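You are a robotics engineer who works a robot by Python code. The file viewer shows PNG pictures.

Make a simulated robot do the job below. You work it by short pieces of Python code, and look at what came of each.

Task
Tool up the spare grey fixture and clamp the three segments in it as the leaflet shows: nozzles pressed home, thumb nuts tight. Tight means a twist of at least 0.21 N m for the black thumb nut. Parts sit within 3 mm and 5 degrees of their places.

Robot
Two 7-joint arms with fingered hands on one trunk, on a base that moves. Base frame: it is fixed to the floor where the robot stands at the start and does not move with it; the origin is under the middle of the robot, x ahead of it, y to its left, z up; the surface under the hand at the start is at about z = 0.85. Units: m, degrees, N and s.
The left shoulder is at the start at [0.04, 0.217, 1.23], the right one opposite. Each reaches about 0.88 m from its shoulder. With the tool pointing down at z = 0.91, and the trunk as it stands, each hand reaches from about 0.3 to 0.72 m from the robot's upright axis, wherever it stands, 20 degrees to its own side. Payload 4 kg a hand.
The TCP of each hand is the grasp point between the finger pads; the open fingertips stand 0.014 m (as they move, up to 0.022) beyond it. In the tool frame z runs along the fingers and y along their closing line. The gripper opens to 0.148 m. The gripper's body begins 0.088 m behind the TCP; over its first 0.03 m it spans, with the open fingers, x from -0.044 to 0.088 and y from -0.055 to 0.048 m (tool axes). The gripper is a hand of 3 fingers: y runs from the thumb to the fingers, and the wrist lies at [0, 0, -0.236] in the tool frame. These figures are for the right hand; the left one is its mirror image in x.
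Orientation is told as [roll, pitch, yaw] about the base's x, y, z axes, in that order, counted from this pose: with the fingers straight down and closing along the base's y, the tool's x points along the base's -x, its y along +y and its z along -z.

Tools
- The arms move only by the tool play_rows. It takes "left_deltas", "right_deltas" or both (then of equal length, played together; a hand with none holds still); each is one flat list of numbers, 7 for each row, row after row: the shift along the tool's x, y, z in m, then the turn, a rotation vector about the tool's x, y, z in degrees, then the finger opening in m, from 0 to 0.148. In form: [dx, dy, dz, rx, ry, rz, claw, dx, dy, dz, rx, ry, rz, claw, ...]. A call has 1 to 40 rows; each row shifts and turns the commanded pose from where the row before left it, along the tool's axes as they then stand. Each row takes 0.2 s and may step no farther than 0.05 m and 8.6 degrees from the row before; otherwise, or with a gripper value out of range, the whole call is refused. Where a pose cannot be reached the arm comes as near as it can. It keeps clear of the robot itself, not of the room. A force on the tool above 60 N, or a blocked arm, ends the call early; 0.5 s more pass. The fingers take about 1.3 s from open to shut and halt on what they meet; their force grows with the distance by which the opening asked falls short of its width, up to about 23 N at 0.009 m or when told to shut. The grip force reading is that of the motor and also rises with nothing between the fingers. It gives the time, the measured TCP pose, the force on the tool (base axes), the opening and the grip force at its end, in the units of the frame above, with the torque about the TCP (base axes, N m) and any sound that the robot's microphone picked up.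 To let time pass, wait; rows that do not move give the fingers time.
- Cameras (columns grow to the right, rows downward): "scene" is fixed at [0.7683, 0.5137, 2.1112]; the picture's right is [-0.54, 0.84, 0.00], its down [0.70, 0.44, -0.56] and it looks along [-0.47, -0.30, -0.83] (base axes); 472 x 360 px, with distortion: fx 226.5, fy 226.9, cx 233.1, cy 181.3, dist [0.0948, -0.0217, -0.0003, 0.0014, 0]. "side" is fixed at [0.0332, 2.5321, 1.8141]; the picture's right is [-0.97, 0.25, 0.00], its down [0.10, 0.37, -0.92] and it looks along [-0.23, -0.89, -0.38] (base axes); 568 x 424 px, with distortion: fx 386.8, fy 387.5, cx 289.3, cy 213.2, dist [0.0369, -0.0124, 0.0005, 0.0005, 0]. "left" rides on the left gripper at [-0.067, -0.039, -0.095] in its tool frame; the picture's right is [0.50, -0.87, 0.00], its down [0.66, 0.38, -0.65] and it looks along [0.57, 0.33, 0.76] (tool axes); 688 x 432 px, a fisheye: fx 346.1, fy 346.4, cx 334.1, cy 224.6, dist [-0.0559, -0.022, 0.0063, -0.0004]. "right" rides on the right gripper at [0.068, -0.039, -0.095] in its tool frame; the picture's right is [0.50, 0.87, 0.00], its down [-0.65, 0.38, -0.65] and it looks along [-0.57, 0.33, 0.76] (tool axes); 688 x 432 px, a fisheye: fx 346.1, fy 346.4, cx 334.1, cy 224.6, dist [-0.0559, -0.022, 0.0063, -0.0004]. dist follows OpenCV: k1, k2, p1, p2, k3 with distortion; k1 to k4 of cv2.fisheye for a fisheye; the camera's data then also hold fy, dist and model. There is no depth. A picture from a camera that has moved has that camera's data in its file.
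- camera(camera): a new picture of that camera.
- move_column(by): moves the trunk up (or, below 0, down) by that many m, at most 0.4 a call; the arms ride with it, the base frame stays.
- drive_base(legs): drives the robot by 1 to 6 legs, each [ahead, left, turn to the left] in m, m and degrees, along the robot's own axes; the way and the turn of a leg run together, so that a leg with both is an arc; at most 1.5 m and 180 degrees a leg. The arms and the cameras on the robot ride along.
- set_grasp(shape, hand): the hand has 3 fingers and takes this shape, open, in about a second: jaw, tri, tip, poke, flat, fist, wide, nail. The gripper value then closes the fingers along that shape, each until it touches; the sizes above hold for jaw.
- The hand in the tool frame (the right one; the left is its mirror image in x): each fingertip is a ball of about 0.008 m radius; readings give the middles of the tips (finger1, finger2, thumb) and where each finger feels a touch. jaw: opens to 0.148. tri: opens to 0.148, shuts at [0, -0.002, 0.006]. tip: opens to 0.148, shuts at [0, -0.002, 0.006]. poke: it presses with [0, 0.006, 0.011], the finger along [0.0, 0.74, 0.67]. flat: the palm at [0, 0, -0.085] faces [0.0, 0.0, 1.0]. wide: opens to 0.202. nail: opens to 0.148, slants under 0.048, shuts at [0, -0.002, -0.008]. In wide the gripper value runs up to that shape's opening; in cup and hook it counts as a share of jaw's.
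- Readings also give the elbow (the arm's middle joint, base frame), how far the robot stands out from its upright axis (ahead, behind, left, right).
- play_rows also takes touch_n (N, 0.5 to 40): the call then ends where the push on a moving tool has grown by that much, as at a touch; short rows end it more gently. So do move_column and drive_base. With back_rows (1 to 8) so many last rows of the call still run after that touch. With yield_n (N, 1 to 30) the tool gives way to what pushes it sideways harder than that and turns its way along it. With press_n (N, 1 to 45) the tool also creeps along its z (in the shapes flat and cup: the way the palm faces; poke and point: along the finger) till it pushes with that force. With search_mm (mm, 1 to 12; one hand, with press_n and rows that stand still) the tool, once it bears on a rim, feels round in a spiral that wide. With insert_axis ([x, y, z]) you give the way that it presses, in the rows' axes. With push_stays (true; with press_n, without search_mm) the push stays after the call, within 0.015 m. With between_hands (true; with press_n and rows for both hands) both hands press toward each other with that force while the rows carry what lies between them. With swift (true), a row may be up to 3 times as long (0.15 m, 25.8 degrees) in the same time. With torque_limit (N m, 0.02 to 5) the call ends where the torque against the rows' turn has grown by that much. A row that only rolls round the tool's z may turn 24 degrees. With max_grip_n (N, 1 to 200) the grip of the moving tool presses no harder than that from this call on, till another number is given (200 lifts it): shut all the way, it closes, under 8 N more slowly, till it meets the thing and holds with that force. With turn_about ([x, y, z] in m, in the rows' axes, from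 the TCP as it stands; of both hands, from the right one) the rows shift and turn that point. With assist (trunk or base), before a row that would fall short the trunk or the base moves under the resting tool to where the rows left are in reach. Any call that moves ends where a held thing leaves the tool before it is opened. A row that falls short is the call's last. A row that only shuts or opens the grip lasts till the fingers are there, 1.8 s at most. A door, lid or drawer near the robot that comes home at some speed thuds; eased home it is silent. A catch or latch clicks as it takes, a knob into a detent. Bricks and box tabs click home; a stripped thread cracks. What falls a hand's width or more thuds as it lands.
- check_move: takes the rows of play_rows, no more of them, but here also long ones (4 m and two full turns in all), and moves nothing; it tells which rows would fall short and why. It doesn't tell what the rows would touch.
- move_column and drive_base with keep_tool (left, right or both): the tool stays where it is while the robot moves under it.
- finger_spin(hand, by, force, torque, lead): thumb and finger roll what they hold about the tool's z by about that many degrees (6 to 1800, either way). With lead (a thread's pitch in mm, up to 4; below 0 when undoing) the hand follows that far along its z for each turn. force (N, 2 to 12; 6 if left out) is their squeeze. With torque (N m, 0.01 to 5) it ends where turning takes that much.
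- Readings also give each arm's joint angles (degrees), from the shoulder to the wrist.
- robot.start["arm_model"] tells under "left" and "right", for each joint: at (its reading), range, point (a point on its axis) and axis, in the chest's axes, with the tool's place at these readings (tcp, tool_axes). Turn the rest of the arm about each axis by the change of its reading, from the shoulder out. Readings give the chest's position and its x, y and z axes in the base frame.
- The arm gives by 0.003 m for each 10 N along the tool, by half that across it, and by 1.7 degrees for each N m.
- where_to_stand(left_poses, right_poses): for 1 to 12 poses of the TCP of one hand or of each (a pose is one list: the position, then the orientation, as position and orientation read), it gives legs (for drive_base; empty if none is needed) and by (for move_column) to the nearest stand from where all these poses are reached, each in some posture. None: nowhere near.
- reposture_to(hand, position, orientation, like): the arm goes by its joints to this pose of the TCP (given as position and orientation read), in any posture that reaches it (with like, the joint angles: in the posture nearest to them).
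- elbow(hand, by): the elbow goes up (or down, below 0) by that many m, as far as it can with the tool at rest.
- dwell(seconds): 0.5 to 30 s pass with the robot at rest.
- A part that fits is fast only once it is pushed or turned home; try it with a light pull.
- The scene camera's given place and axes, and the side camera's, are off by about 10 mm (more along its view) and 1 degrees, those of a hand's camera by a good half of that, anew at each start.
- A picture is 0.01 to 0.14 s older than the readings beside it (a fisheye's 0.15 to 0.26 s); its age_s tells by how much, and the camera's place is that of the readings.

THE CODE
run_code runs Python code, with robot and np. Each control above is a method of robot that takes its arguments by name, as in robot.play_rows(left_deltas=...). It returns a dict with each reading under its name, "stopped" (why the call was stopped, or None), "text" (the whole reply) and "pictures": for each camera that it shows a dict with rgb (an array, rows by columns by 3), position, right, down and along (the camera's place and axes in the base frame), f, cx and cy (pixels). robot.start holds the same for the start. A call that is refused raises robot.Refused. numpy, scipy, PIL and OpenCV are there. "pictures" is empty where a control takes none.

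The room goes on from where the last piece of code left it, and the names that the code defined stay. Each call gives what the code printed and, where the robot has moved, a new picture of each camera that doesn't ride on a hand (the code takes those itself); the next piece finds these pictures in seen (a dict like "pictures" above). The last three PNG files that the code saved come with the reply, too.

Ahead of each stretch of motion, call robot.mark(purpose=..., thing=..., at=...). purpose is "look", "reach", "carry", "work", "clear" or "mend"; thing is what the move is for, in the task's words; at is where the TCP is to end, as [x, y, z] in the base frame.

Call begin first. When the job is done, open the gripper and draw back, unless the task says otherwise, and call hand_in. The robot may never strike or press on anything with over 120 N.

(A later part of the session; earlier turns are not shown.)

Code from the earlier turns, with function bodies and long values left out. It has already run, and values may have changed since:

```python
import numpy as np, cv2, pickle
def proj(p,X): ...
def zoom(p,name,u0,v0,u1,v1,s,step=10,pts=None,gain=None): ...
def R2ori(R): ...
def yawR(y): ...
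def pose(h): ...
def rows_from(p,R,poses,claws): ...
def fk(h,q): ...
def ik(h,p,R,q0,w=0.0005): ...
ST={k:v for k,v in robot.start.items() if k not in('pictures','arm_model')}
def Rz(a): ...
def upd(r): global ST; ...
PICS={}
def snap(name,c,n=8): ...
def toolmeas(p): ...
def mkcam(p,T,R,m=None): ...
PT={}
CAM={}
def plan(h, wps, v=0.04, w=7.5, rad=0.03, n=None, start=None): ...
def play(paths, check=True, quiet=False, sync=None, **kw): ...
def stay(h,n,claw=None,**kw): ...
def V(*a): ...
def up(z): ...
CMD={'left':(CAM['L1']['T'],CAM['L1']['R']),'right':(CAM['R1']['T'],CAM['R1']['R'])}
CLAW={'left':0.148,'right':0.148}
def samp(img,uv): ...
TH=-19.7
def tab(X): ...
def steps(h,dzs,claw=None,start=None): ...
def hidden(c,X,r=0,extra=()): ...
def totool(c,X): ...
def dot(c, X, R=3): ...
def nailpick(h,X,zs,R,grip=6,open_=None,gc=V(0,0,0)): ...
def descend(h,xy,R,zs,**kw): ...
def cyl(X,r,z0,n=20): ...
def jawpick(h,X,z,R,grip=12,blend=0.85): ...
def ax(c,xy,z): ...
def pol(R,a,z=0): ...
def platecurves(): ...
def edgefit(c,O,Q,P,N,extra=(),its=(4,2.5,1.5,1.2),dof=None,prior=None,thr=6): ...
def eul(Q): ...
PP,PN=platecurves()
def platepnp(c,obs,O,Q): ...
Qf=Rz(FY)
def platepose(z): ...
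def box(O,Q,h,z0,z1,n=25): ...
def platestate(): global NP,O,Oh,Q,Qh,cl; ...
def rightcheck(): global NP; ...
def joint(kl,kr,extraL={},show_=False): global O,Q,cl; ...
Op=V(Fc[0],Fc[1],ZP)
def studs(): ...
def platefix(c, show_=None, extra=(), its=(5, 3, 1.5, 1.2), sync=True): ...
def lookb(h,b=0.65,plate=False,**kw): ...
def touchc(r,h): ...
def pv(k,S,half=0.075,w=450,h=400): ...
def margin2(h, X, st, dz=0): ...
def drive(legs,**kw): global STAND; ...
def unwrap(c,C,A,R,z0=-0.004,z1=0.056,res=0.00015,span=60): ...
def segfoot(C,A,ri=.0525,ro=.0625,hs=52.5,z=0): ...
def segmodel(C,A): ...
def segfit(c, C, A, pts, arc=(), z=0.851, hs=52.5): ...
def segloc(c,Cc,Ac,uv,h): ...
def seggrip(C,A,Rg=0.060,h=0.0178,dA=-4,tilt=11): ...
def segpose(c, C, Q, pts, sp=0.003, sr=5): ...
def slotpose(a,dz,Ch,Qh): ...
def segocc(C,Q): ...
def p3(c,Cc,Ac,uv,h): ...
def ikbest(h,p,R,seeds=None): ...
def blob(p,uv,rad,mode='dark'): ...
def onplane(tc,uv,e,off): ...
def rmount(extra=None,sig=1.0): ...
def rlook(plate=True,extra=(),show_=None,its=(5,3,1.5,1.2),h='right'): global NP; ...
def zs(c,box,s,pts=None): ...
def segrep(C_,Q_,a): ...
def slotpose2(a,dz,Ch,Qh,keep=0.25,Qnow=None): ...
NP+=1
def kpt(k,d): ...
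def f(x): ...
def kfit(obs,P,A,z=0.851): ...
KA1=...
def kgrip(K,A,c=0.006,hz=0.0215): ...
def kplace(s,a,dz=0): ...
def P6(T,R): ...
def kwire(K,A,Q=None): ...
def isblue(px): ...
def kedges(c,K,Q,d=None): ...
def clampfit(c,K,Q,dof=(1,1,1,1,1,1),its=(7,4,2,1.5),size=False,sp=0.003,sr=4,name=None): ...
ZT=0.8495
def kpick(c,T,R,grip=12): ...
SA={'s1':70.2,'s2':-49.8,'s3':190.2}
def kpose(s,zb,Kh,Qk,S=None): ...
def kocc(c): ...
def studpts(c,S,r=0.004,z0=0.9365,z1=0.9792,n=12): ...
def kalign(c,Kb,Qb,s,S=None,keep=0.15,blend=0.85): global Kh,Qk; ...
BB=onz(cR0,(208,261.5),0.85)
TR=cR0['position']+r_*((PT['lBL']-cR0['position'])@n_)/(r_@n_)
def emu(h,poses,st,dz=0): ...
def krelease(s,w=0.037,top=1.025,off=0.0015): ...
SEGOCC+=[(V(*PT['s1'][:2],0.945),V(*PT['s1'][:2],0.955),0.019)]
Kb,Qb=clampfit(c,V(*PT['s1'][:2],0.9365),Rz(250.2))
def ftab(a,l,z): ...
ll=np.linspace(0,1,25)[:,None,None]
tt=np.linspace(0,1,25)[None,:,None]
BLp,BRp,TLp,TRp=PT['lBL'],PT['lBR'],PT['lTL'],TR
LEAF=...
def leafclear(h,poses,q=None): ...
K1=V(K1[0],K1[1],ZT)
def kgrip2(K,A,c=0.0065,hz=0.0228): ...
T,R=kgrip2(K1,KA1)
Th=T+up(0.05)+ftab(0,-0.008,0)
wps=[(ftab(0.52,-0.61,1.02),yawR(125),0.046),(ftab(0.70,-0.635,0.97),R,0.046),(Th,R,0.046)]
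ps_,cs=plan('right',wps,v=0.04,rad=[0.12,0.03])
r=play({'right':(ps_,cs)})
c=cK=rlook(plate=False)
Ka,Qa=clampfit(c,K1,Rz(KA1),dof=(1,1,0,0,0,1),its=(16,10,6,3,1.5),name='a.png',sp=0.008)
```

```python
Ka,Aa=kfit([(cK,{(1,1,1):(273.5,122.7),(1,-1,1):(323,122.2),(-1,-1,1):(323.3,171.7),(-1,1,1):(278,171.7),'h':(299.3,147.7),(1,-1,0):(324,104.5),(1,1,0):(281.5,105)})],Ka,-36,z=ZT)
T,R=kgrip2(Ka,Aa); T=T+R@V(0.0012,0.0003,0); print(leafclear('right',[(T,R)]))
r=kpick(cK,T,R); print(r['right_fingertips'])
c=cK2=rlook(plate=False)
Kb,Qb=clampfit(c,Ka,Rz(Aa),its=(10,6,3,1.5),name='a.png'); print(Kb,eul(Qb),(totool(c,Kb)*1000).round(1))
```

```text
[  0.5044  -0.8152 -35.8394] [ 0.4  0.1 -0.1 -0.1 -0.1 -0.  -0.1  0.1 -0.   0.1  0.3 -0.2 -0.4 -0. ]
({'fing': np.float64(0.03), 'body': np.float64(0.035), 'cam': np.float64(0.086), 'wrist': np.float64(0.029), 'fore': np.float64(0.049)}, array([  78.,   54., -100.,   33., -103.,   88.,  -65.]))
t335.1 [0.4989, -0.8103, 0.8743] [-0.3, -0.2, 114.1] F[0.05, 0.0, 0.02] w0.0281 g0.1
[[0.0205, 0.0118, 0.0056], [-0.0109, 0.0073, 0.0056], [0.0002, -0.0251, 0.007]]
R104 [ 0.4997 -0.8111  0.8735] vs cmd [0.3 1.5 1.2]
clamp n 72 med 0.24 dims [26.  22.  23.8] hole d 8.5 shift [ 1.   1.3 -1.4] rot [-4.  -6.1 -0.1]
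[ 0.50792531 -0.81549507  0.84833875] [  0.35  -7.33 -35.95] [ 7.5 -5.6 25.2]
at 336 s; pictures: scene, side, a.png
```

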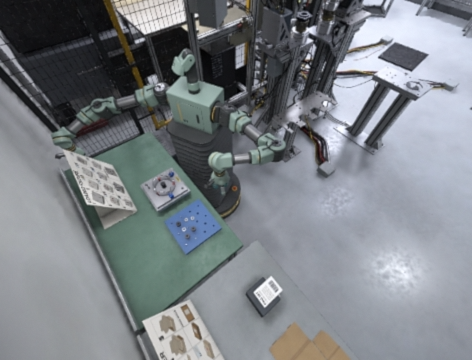

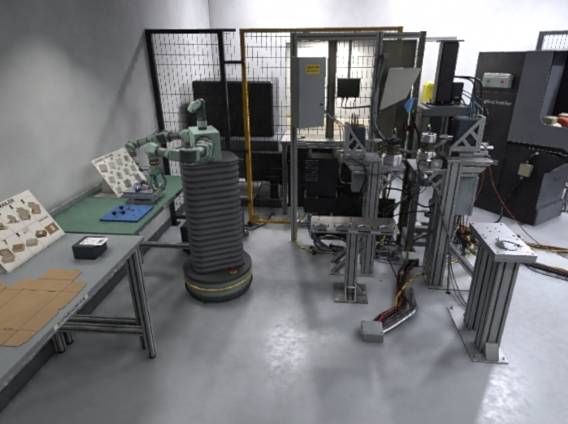

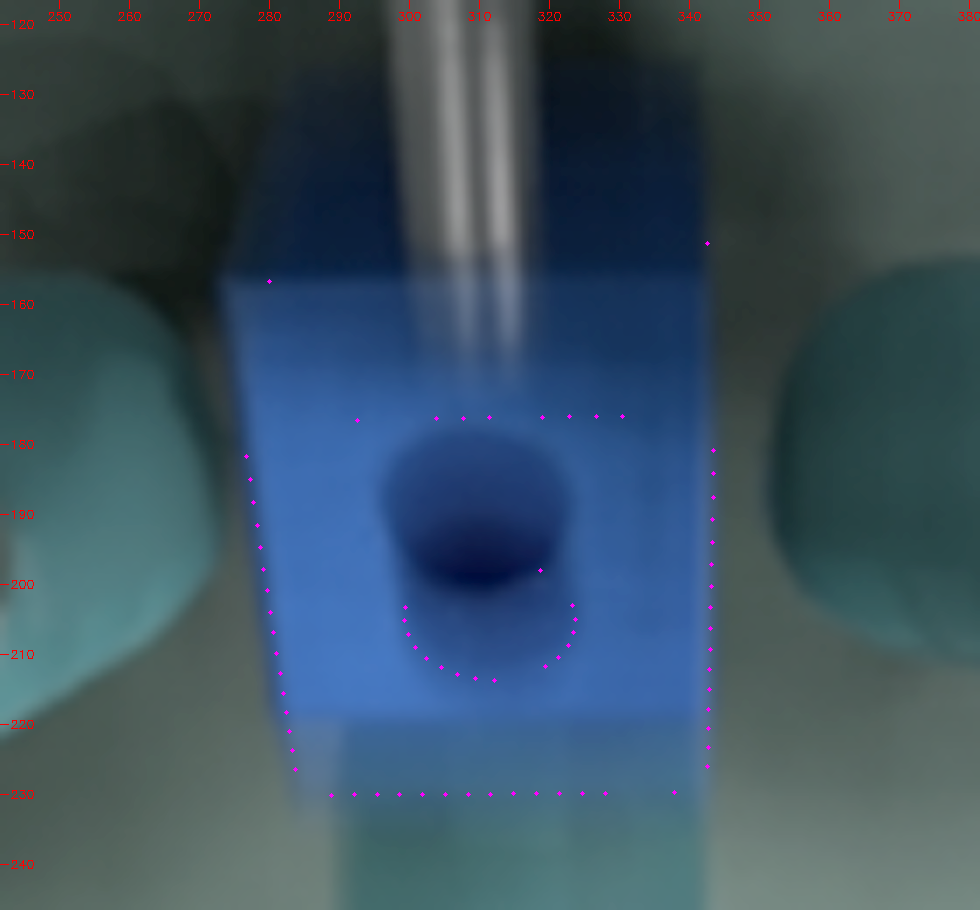

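```python
r=upd(robot.camera(camera='right')); print(r['text'][:900])
c=cK2=rlook(plate=False)
zoom(c,'b.png',160,60,480,340,4,20,None,0.7)
```

```text
taken
R105 [ 0.4997 -0.8111  0.8735] vs cmd [0.3 1.5 1.2]
at 336 s; pictures: b.png
```

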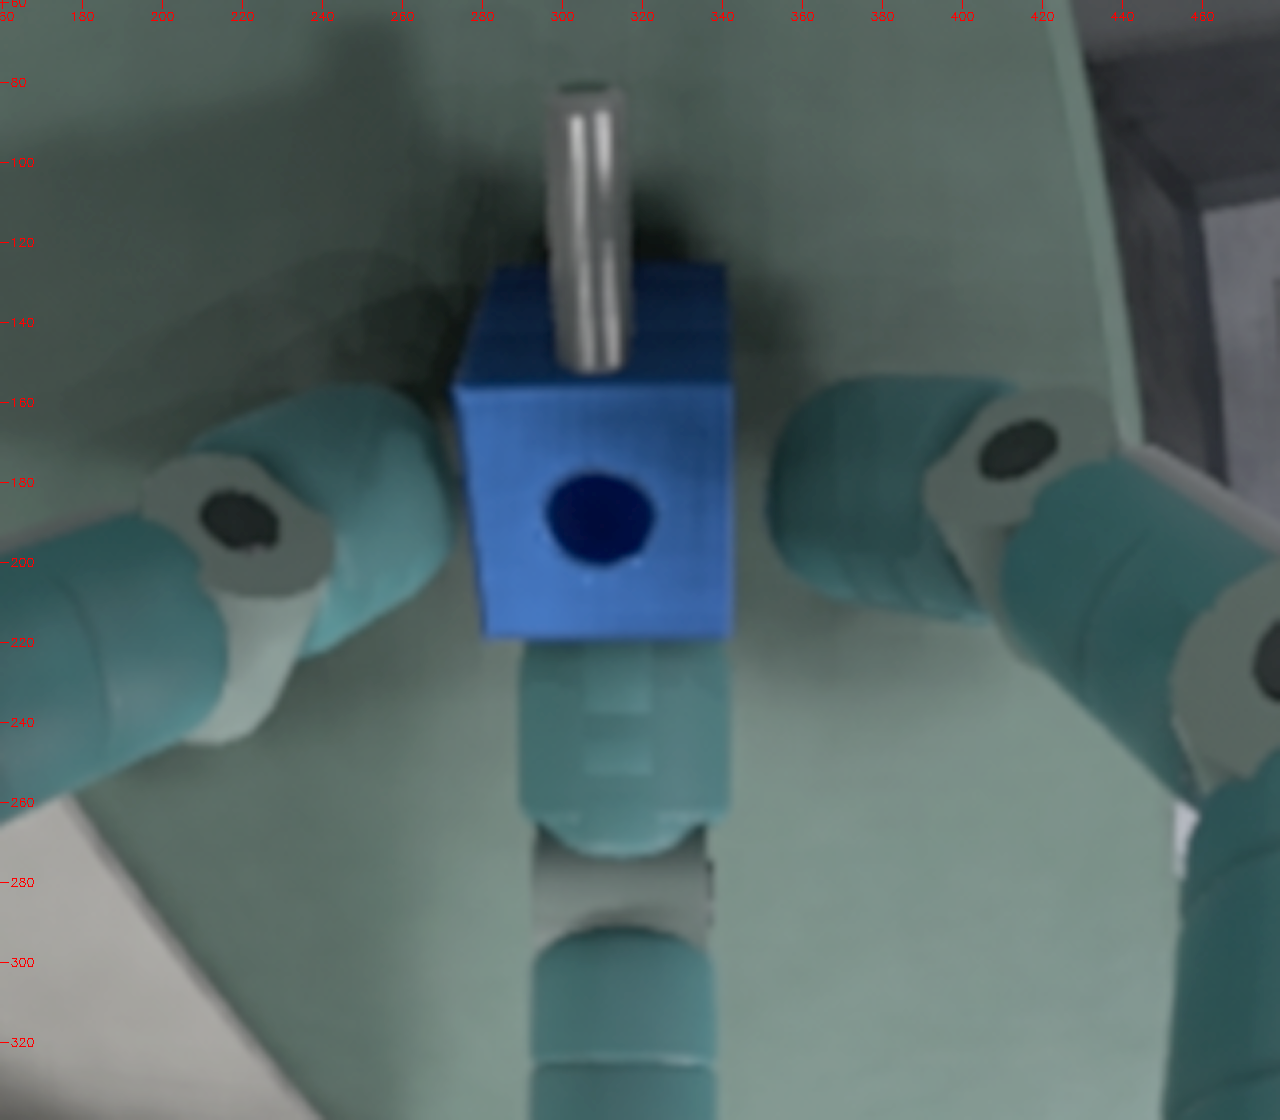

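```python
r=stay('right',3,claw=0.0,max_grip_n=12); print(r['right_fingertips'])
c=cK2=rlook(plate=False)
zoom(c,'b.png',160,60,480,340,4,20,None,0.7)
```

```text
t337.1 [0.5007, -0.8113, 0.8742] [-0.3, -0.2, 114.1] F[-0.14, 0.12, 0.27] w0.0208 g11.9 | right_touch: [[0.0131, 0.0054, 0.0038], [0.0039, -0.0031, 0.0016], [0.0033, -0.0156, 0.0051]]
[[0.0142, 0.0088, 0.0035], [-0.0004, -0.0001, 0.0034], [-0.0003, -0.0202, 0.0052]]
R106 [ 0.5007 -0.8109  0.8735] vs cmd [1.4 1.7 1.2]
at 337 s; pictures: scene, side, b.png
```

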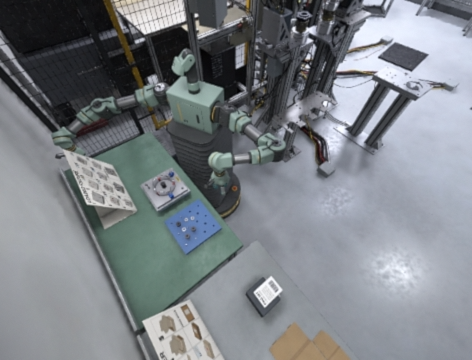

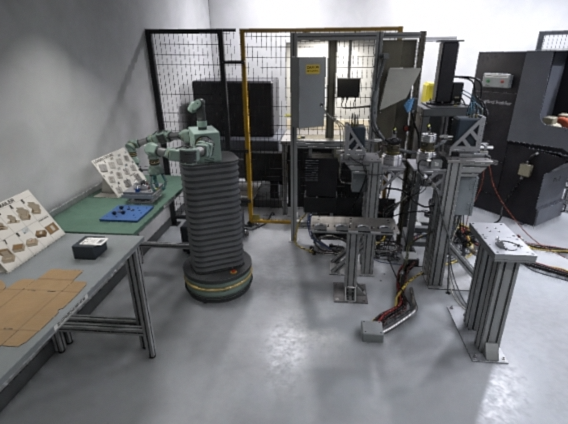

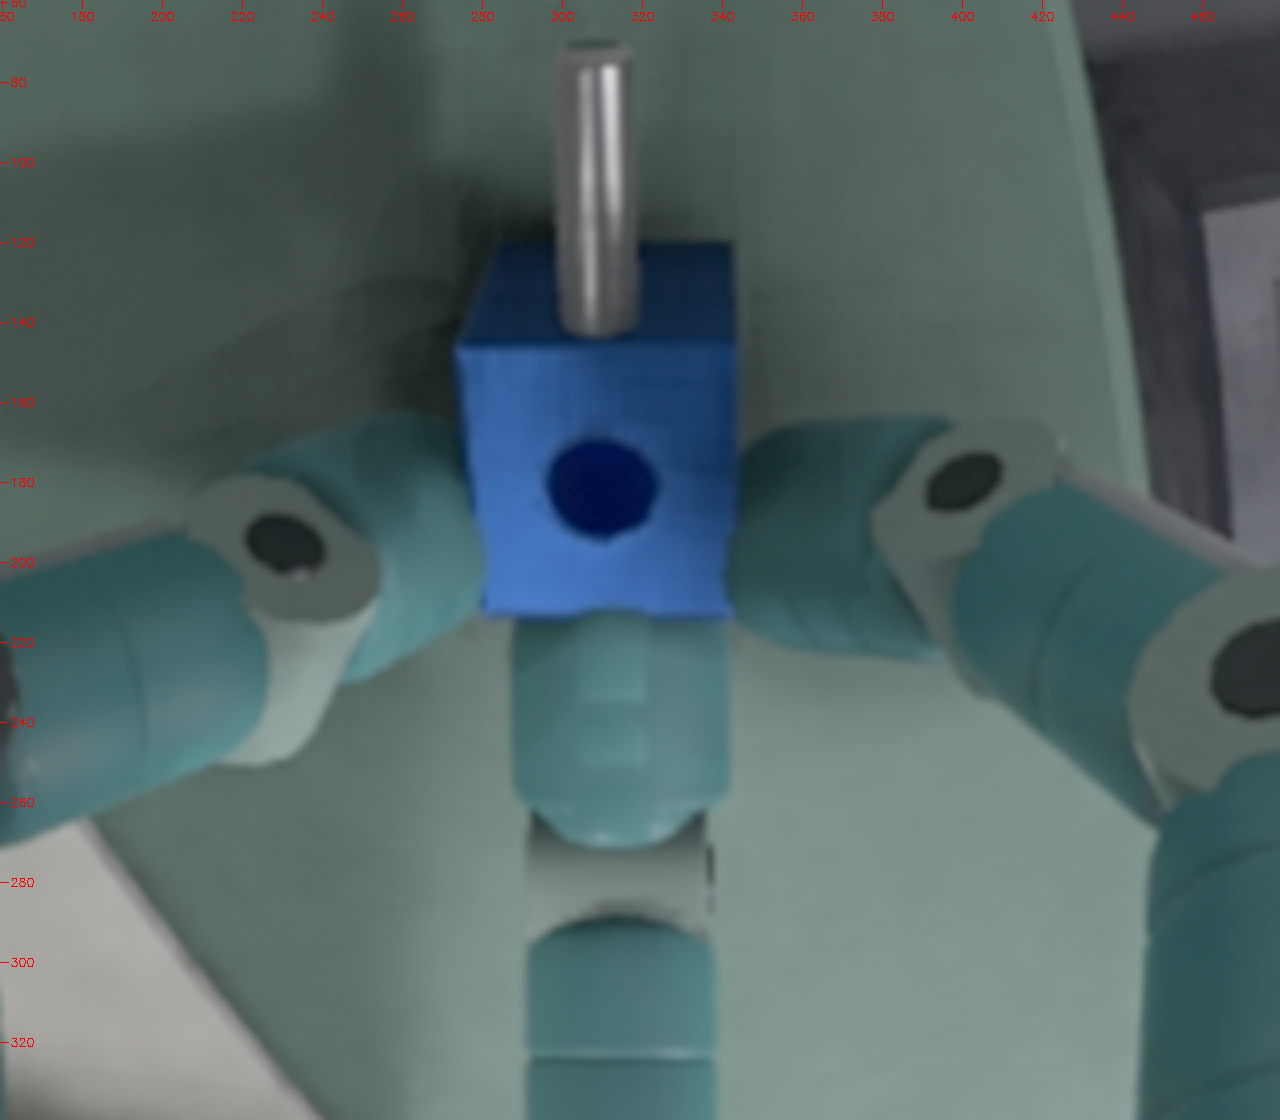

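```python
Kg=Ka+pol(0.011,Aa)
Kb,Qb=clampfit(cK2,Kg,Rz(Aa),its=(10,6,3,1.5)); print(Kb,eul(Qb),(totool(cK2,Kb)*1000).round(1))
Kh,Qk=totool(cK2,Kb),cK2['R'].T@Qb
T1,R1=kpose('s2',0.986,Kh,Qk)
robot.mark(purpose='carry',thing='blue clamp 3',at=[float(x) for x in T1-up(0.0495)])
r=play({'right':steps('right',[0.003,0.006,0.006])}); print(r['right_fingertips'])
c=cK2b=rlook(plate=False)
Kb,Qb=clampfit(c,c['T']+c['R']@Kh,c['R']@Qk,its=(6,3,1.5),name='a.png'); print(Kb,eul(Qb),(totool(c,Kb)*1000).round(1))
```

```text
clamp n 96 med 0.22 dims [26.  22.  23.8] hole d 9.5 shift [ 1.1  2.  -1.2] rot [0.6 2.4 0.4]
[ 0.51343161 -0.81934284  0.8483639 ] [ -0.91   2.26 -35.43] [13.  -8.  25.1]
t338.1 [0.4992, -0.8113, 0.8889] [-0.3, -0.2, 114.1] F[0.3, -0.4, -0.6] w0.0213 g11.9 | right_touch: [[0.0127, 0.0048, 0.0047], [0.004, -0.0022, 0.0024], [0.0026, -0.0156, 0.0044]]
[[0.0169, 0.009, 0.0043], [-0.0007, 0.0004, 0.0027], [0.0003, -0.0196, 0.0045]]
R107 [ 0.4999 -0.8112  0.8886] vs cmd [0.5 1.4 1.3]
clamp n 110 med 0.27 dims [26.  22.  23.8] hole d 9.6 shift [-0.   0.  -0.5] rot [1.4 0.1 0.8]
[ 0.51251283 -0.81898725  0.86289776] [  0.24   3.12 -34.64] [12.4 -8.2 25.7]
at 338 s; pictures: scene, side, a.png
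```

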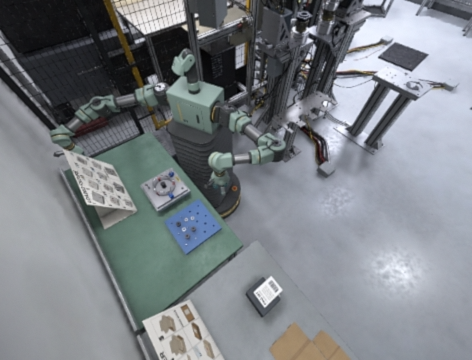

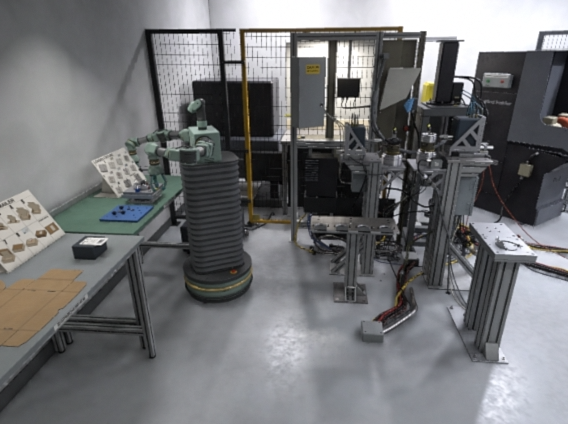

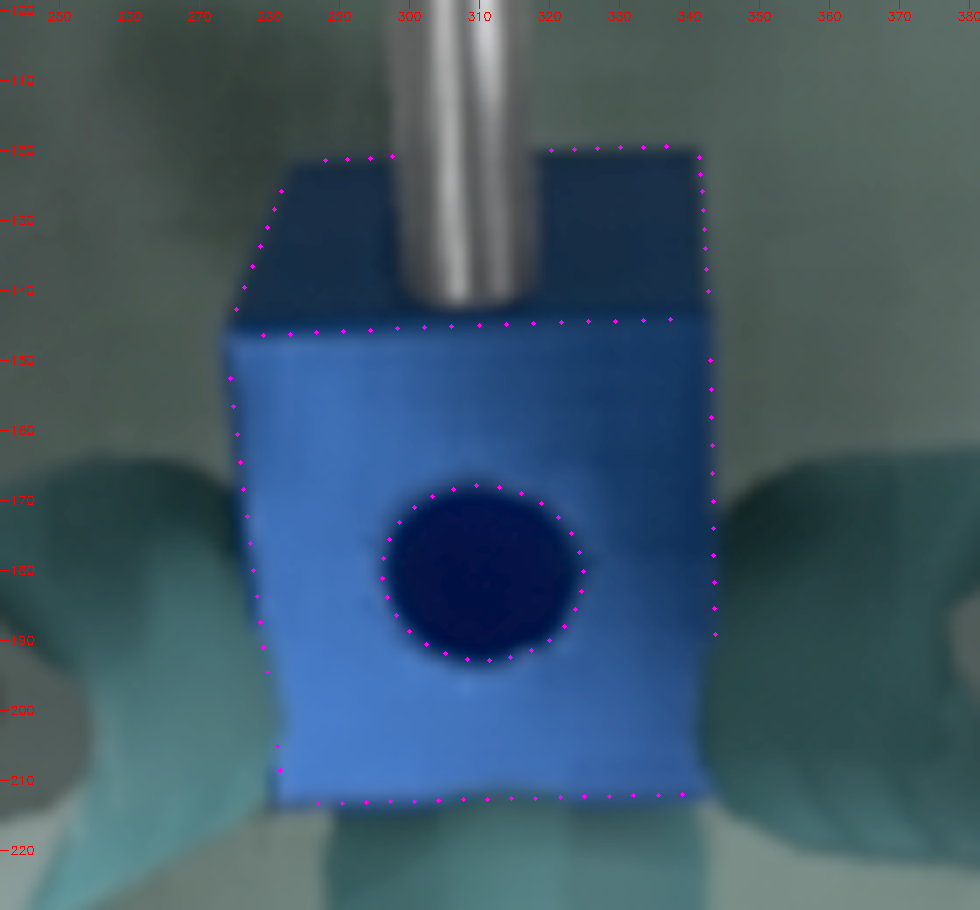

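```python
Kset=Kb.copy(); Aset=eul(Qb)[2]; p0,R1=CMD['right']; err=cK2b['T']-p0
Tn,Rn=kgrip2(V(Kset[0],Kset[1],ZT),Aset,0.004,0.0205); Tn=Tn+Rn@V(0.0008,0.0003,0)-err
robot.mark(purpose='mend',thing='blue clamp 3',at=[float(x) for x in Tn])
print(leafclear('right',[(Tn,Rn)]),Tn-p0)
dz=Kb[2]-ZT+0.0005
r=play({'right':([(p0-up(z),R1) for z in (0.005,0.010,dz-0.001,dz+0.0003)],[0]*4)},touch_n=2.5)
p1=CMD['right'][0]; off=pose('right')[0]-p1; print(off)
r=play({'right':([(p1,R1)]*3,[0.036,0.046,0.046])})
c=cK=rlook(plate=False); print(r['right_fingertips'])
Ka,Qa=clampfit(c,V(Kset[0],Kset[1],ZT),Rz(Aset),dof=(1,1,1,0,0,1),its=(6,3,1.5),name='a.png'); print(Ka,eul(Qa),totool(c,Ka)*1000)
```

```text
({'fing': np.float64(0.032), 'body': np.float64(0.036), 'cam': np.float64(0.091), 'wrist': np.float64(0.031), 'fore': np.float64(0.039)}, array([  76.,   45.,  -98.,   14., -101.,   91.,  -78.])) [ 0.00942488 -0.00640004 -0.01855022]
t339.3 [0.4987, -0.8116, 0.8745] [-0.3, -0.2, 114.1] F[0.2, 0.5, -1.4] w0.0214 g11.8 | right_touch: [[0.0128, 0.006, 0.004], [0.0043, -0.0018, 0.0031], [0.0036, -0.0149, 0.0041]]
[-0.00065418  0.00097846  0.00139776]
t341.0 [0.4983, -0.8113, 0.8741] [-0.3, -0.2, 114.1] F[0.1, 0.05, -0.03] w0.0458 g0.0
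R108 [ 0.4989 -0.8118  0.8734] vs cmd [-0.4  0.8  0.3]
[[0.0266, 0.0153, 0.0056], [-0.027, 0.0163, 0.0061], [-0.0002, -0.031, 0.006]]
clamp n 97 med 0.29 dims [26.  22.  23.8] hole d 9.4 shift [ 0.3 -1.6 -1.4] rot [-0.   0.  -0.9]
[ 0.51277724 -0.82060377  0.84811658] [  0.     0.   -35.49] [13.76107804 -8.88498369 25.27763245]
at 341 s; pictures: scene, side, a.png
```

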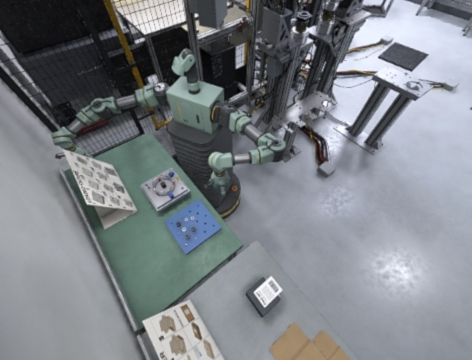

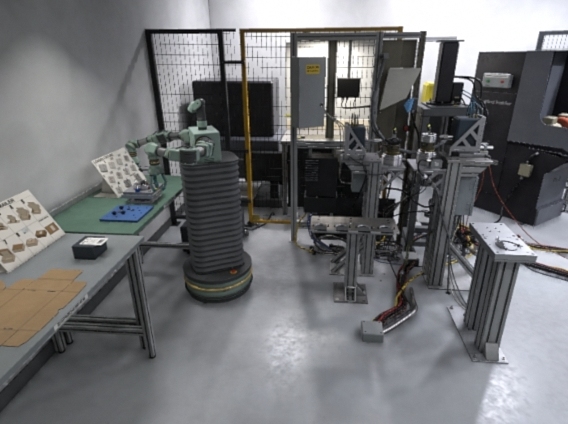

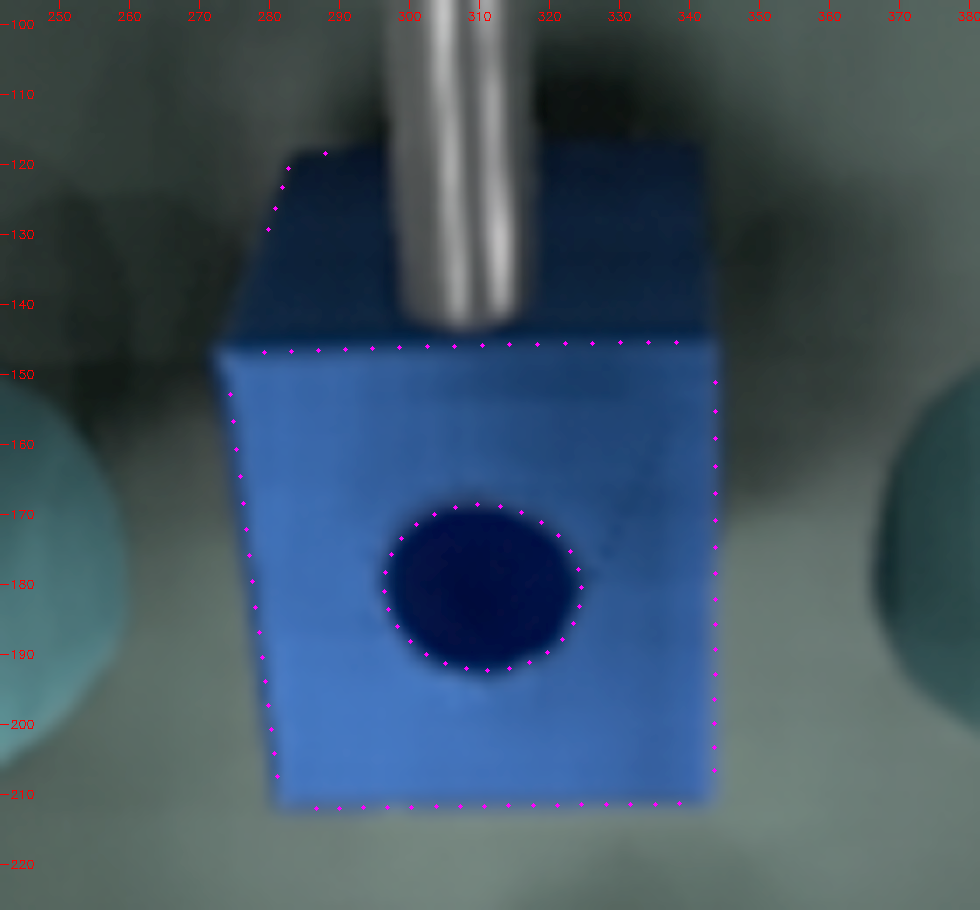

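```python
p0,R1=CMD['right']; err=cK['T']-p0
Tn,Rn=kgrip2(Ka,eul(Qa)[2],0.004,0.0210); Tn=Tn+Rn@V(0.0006,0.0004,0)-err; print(Tn-p0)
rows=[(p0+t*(Tn-p0),Rn) for t in (0.3,0.75,1,1,1,1,1,1,1,1)]
r=play({'right':(rows,[0.046,0.046,0.046,0.04,0.034,0.029,0.024,0.019,0.019,0.019])},max_grip_n=12); print(r['right_fingertips'],r['right_joint angles'])
c=cK2=rlook(plate=False)
Kb,Qb=clampfit(c,Ka,Qa,its=(10,6,3,1.5),name='a.png'); print(Kb,eul(Qb),(totool(c,Kb)*1000).round(1))
```

```text
[ 0.01045742 -0.00721918 -0.0042598 ]
t344.5 [0.5102, -0.819, 0.8688] [-0.3, -0.2, 114.1] F[0.06, -0.1, -0.1] w0.0271 g8.7 | right_touch: [[0.0129, 0.0055, 0.0056], [-0.0072, 0.0047, 0.0033], [0.0034, -0.0141, 0.0048]]
[[0.0171, 0.0094, 0.0042], [-0.0135, 0.008, 0.0035], [0.0006, -0.019, 0.0043]] [77.6, 49.9, -99.3, 24.1, -101.7, 89.1, -70.8]
R109 [ 0.5109 -0.8184  0.868 ] vs cmd [ 1.1  1.4 -0.8]
clamp n 95 med 0.19 dims [26.  22.  23.8] hole d 9.3 shift [-0.3  1.1  0.1] rot [ 1.2  0.6 -1.9]
[ 0.51222204 -0.81896962  0.84820802] [  0.6    1.13 -37.41] [ 1.1 -0.8 19.8]
at 345 s; pictures: scene, side, a.png
```

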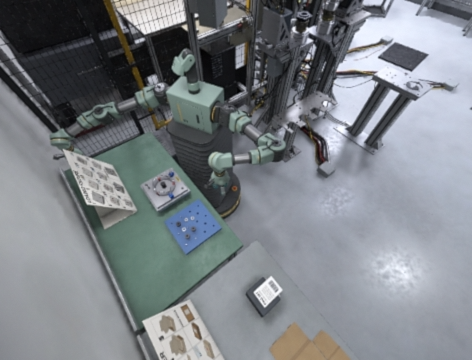

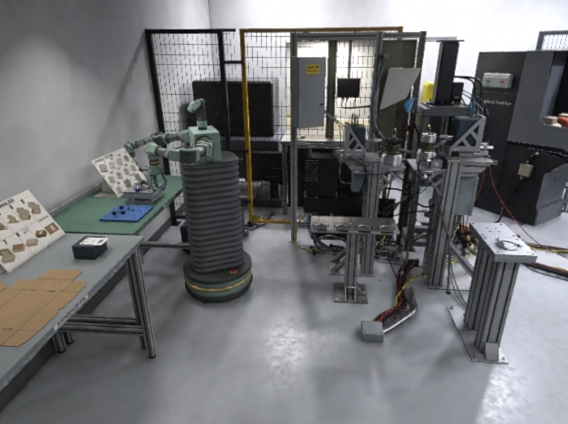

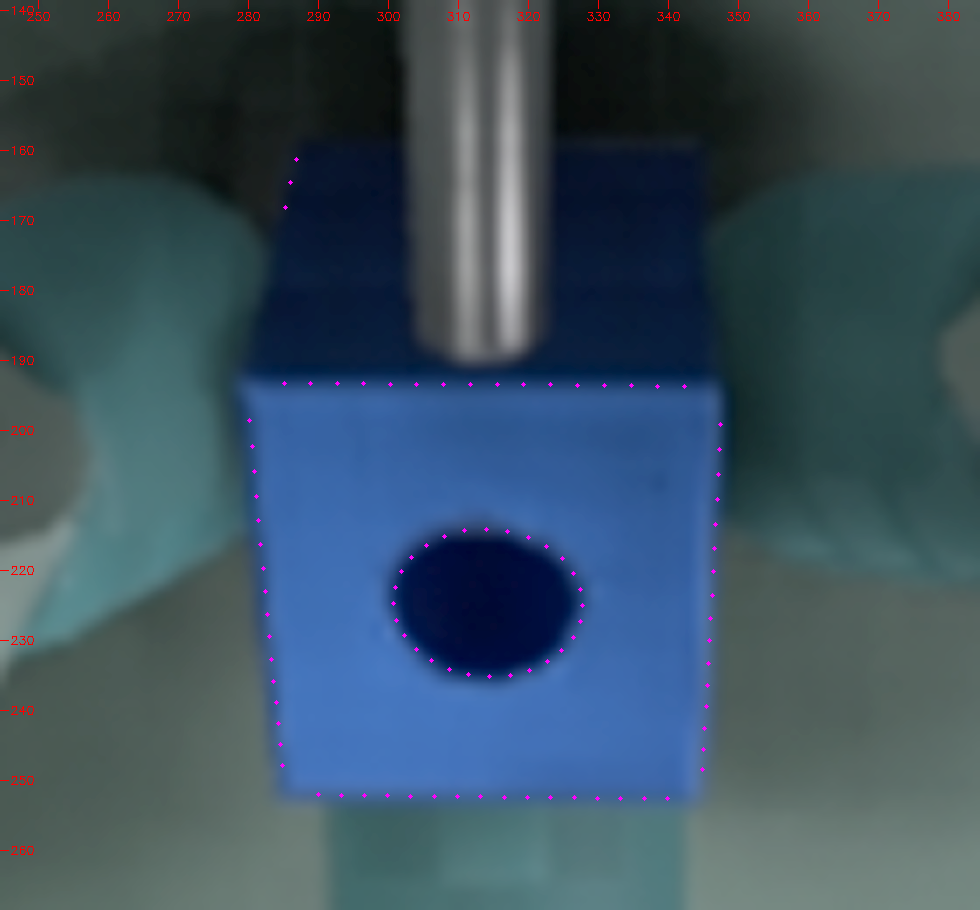

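```python
Kh,Qk=totool(cK2,Kb),cK2['R'].T@Qb; Qk0=cK2['R'].T@Rz(eul(Qb)[2])
T1,R1=kpose('s2',0.986,Kh,Qk0); print(T1,R2ori(R1))
robot.mark(purpose='carry',thing='blue clamp 3',at=[float(x) for x in T1-up(0.0495)])
CLAW['right']=0.014; p0,R0_=CMD['right']
wps=[(ftab(0.73,-0.615,0.93),None,None),(ftab(0.53,-0.60,1.0),yawR(130),None),(ftab(0.48,-0.36,1.03),yawR(205),None),(T1+up(0.022),R1,None),(T1,R1,None)]
a,b=steps('right',[0.004,0.01]); cpl,dpl=plan('right',wps,v=0.04,w=8.3,rad=[0.03,0.1,0.08,0.012],start=a[-1]); print(len(cpl),leafclear('right',a+cpl))
assert min(leafclear('right',a+cpl)[0].values())>0.024
r=play({'right':(a+cpl,b+dpl)}); print(r['right_joint angles'],r['right_fingertips'])
c=cK3=rlook(extra=kocc,show_='b.png')
Kb,Qb=clampfit(c,c['T']+c['R']@Kh,c['R']@Qk,its=(10,6,3,1.5),name='a.png'); print((Kb-PT['s2'])*1000,eul(Qb),totool(c,Kb)*1000)
zoom(cK3,'c.png',280,110,350,180,10,10,proj(cK3,studpts(cK3,PT['s2'])),0.8)
```

```text
[ 0.43831105 -0.28521516  1.00582943] [ -0.34598594  -0.15910076 -78.36809291]
27 ({'fing': np.float64(0.033), 'body': np.float64(0.036), 'cam': np.float64(0.084), 'wrist': np.float64(0.032), 'fore': np.float64(0.036)}, array([ 104.,   22., -110.,   92., -104.,   90., -145.]))
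t351.6 [0.4414, -0.2831, 1.0079] [0.2, -0.1, -78.6] F[0.4, -0.3, 0.5] w0.026 g9.9 | right_touch: [[0.0134, 0.0053, 0.0054], [-0.0076, 0.0037, 0.0039], [0.0029, -0.0143, 0.0057]]
[102.3, 22.4, -105.5, 93.5, -107.8, 94.1, -144.6] [[0.0175, 0.0088, 0.0052], [-0.0144, 0.0071, 0.0046], [0.0006, -0.019, 0.0043]]
R110 plate fix [ 0.4448 -0.2796  1.008 ] [ -0.48  -0.88 -78.54] moved [2.6 3.1 0.7] vs cmd [6.4 5.6 2.2] [-0.14 -0.72 -0.17] (57, 0.03)
clamp n 109 med 0.24 dims [26.  22.  23.8] hole d 9.0 shift [-1.   0.1 -0.1] rot [ 1.1 -1.   1.6]
[5.90613588 5.94211229 8.78992965] [ -0.4    1.54 131.56] [ 1.69851772 -1.26593275 19.93790993]
at 352 s; pictures: scene, side, b.png, a.png, c.png
```

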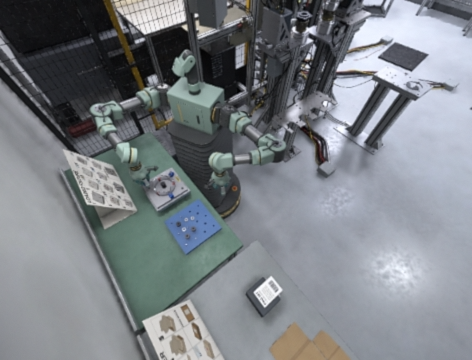

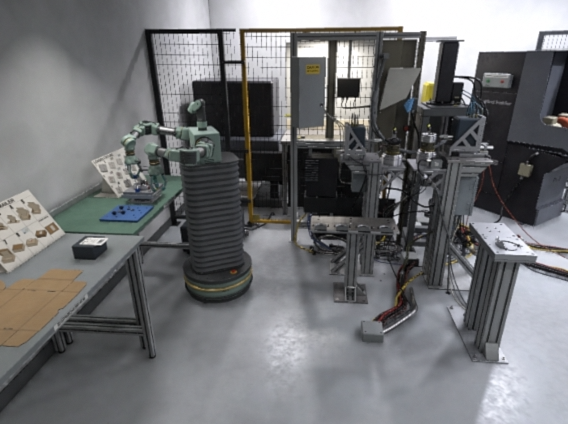

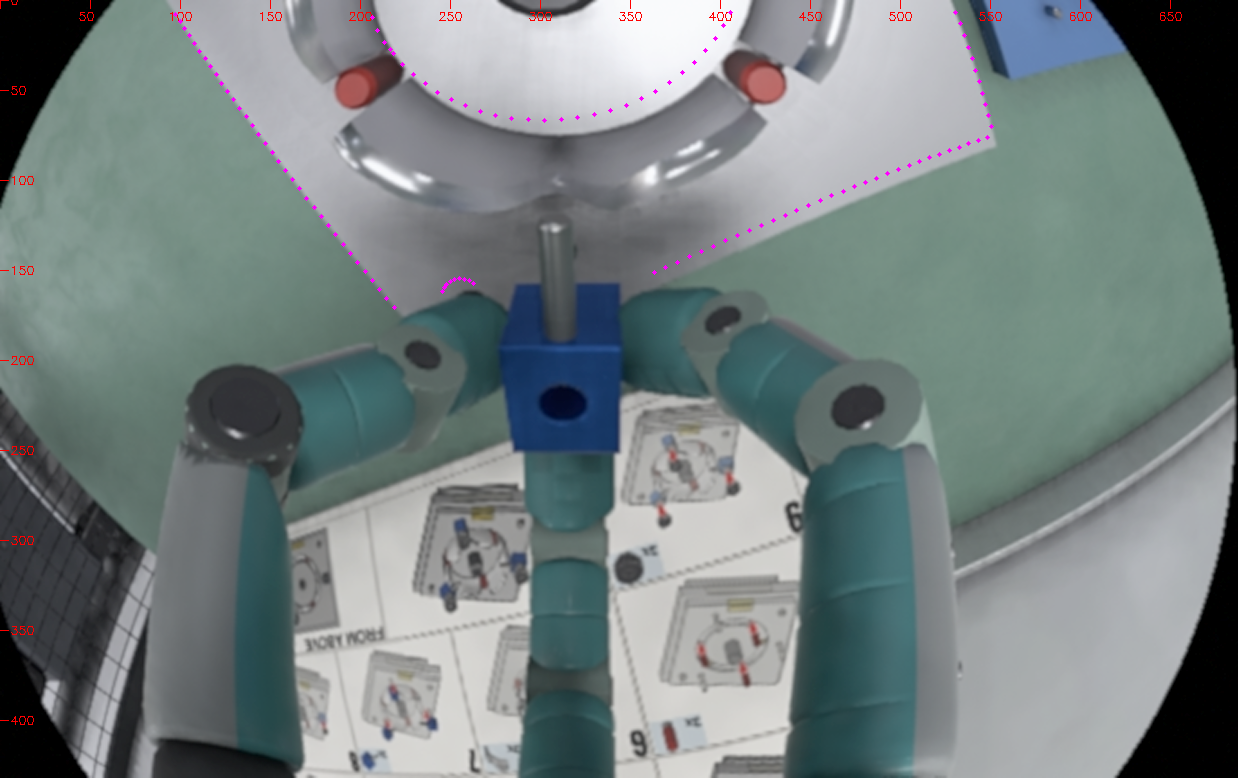

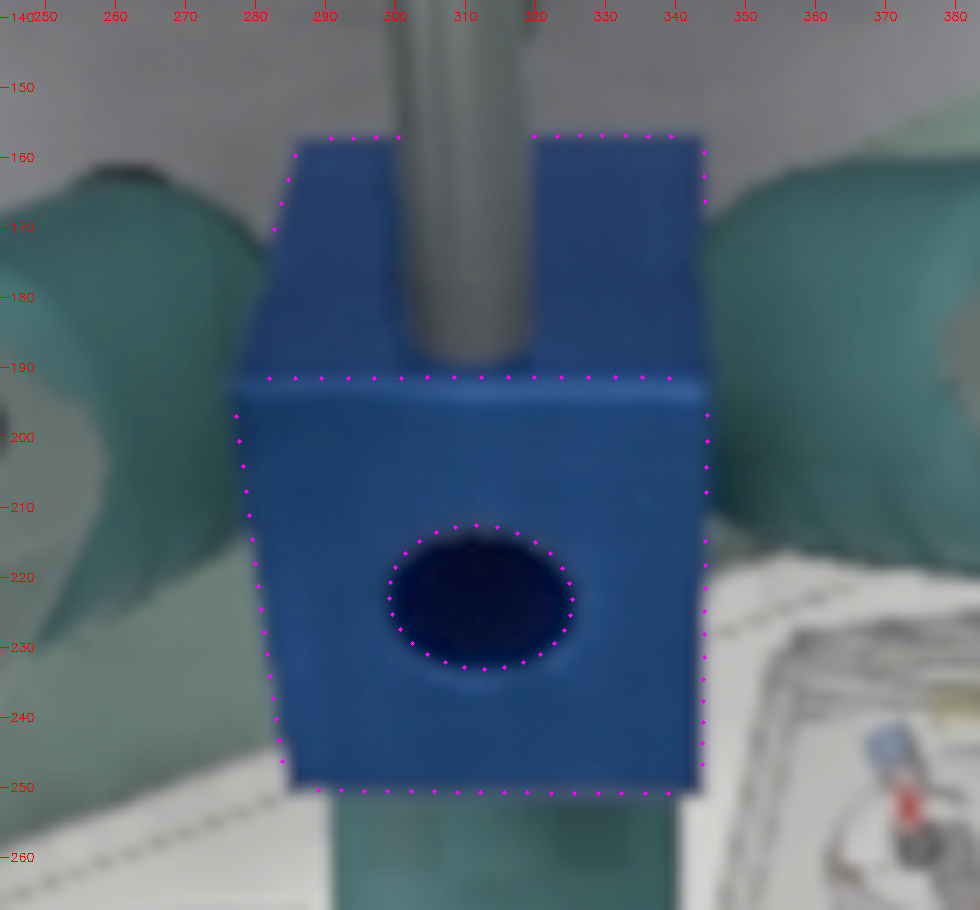

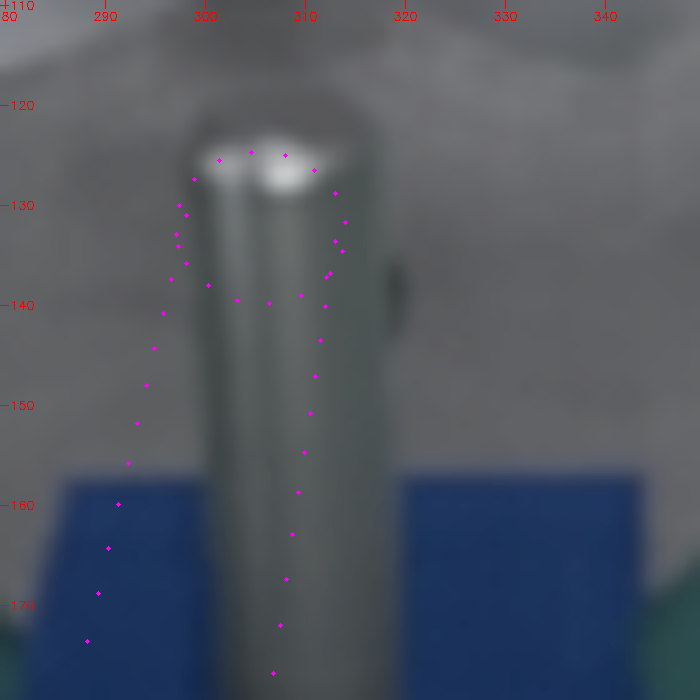

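```python
def refix(k,extra=(),rng=0.008,show_=None,h='right'):
    c=mkcam(PICS[k],*toolmeas(PICS[k])); c['key']=k; ex=studs()+SEGOCC+list(extra(c) if callable(extra) else extra)
    W=Op+PP@Qf.T; vis=np.array([not hidden(c,x,0,ex) for x in W]); W=W[vis]; Nn=(PN@Qf.T)[vis]; img=cv2.GaussianBlur(c['rgb'].astype(np.float32),(0,0),1.0); best=[]
    for dx in np.arange(-rng,rng+1e-6,0.001):
        for dy in np.arange(-rng,rng+1e-6,0.001):
            D=V(dx,dy,0); g=np.linalg.norm(samp(img,proj(c,W+D+0.0007*Nn)[None])-samp(img,proj(c,W+D-0.0007*Nn)[None]),axis=-1); best.append((np.sqrt(g).mean(),dx,dy))
    b=max(best); O_,Q_,W,q=edgefit(c,Op+V(b[1],b[2],0),Qf,PP,PN,extra=ex,its=(4,2.5,1.5,1.2),thr=4)
    dR=Qf@Q_.T; T=Op+dR@(c['T']-O_); R=dR@c['R']; c2=mkcam(PICS[k],T,R); c2['key']=k; CAM[k]=c2
    print(k,np.round(b,4),'plate fix',T.round(4),R2ori(R).round(2),'moved',((T-c['T'])*1000).round(1),'vs cmd',((T-CMD[h][0])*1000).round(1),(R2ori(R)-R2ori(CMD[h][1])).round(2),q)
    if show_: zoom(c2,show_,50,0,620,220,2.4,50,proj(c,W),0.8)
    return c2
Kh,Qk=totool(cK3,Kb),cK3['R'].T@Qb
c=cK3=refix('R110',kocc,show_='b.png')
Kb,Qb=c['T']+c['R']@Kh,c['R']@Qk; print((Kb-PT['s2'])*1000,eul(Qb))
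zoom(cK3,'c.png',280,110,350,180,10,10,proj(cK3,studpts(cK3,PT['s2'])),0.8)
```

```text
R110 [ 7.5874e+00  3.0000e-03 -3.0000e-03] plate fix [ 0.4399 -0.279   1.0078] [ -0.43  -0.33 -78.71] moved [-2.3  3.6  0.5] vs cmd [1.6 6.2 1.9] [-0.08 -0.17 -0.34] (84, 0.09)
[1.04678062 6.67989354 8.58367074] [ -0.72   1.1  131.38]
at 352 s; pictures: b.png, c.png
```

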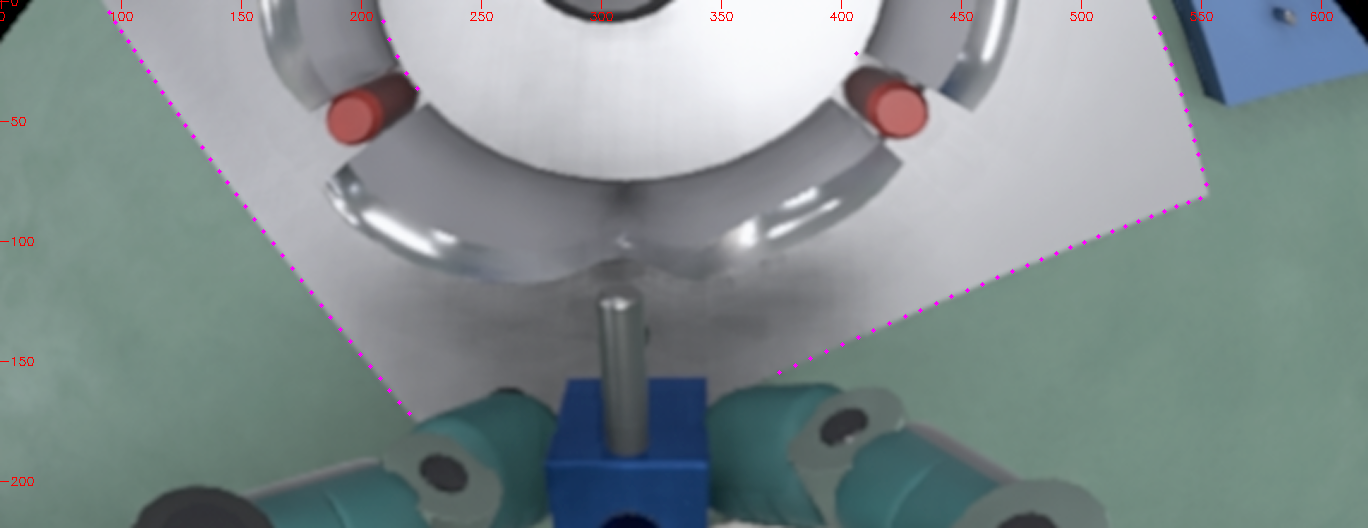

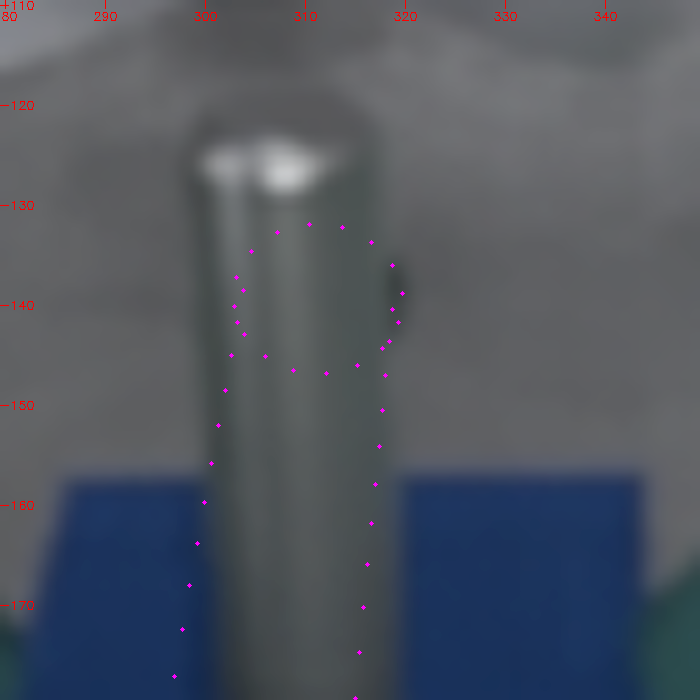

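```python
Tz,R1=kalign(cK3,Kb,Qb,'s2',keep=0.4,blend=1.0)
r=play({'right':([(0.5*(Tz(0.9865)+CMD['right'][0]),R1)]+[(Tz(z),R1) for z in (0.985,0.983)],[0.014]*3)})
NP+=1; k='R%d'%NP; snap(k,'right',10); c=cK4=refix(k,kocc)
Kb,Qb=clampfit(c,c['T']+c['R']@Kh,c['R']@Qk); print((Kb-PT['s2'])*1000,eul(Qb))
zoom(c,'c.png',280,110,350,180,10,10,proj(c,studpts(c,PT['s2'])),0.8)
```

```text
t352.5 [0.439, -0.2904, 1.0033] [-0.7, 0.2, -79.7] F[0.5, 0.5, 0.1] w0.026 g9.4 | right_touch: [[0.0143, 0.0044, 0.0049], [-0.0082, 0.004, 0.0036], [0.0026, -0.0148, 0.0053]]
R111 [ 7.6975e+00  2.0000e-03 -2.0000e-03] plate fix [ 0.4379 -0.2884  1.0035] [ -0.93   0.15 -79.7 ] moved [-1.3  2.4  0.7] vs cmd [-1.2 -2.6  0.6] [ 0.11 -0.05 -0.14] (84, 0.09)
clamp n 108 med 0.25 dims [26.  22.  23.8] hole d 9.0 shift [-0. -0. -0.] rot [ 0.2 -0.1  0.1]
[-1.10282104 -2.51151592  4.31982719] [ -0.75   0.37 130.54]
at 352 s; pictures: scene, side, c.png
```

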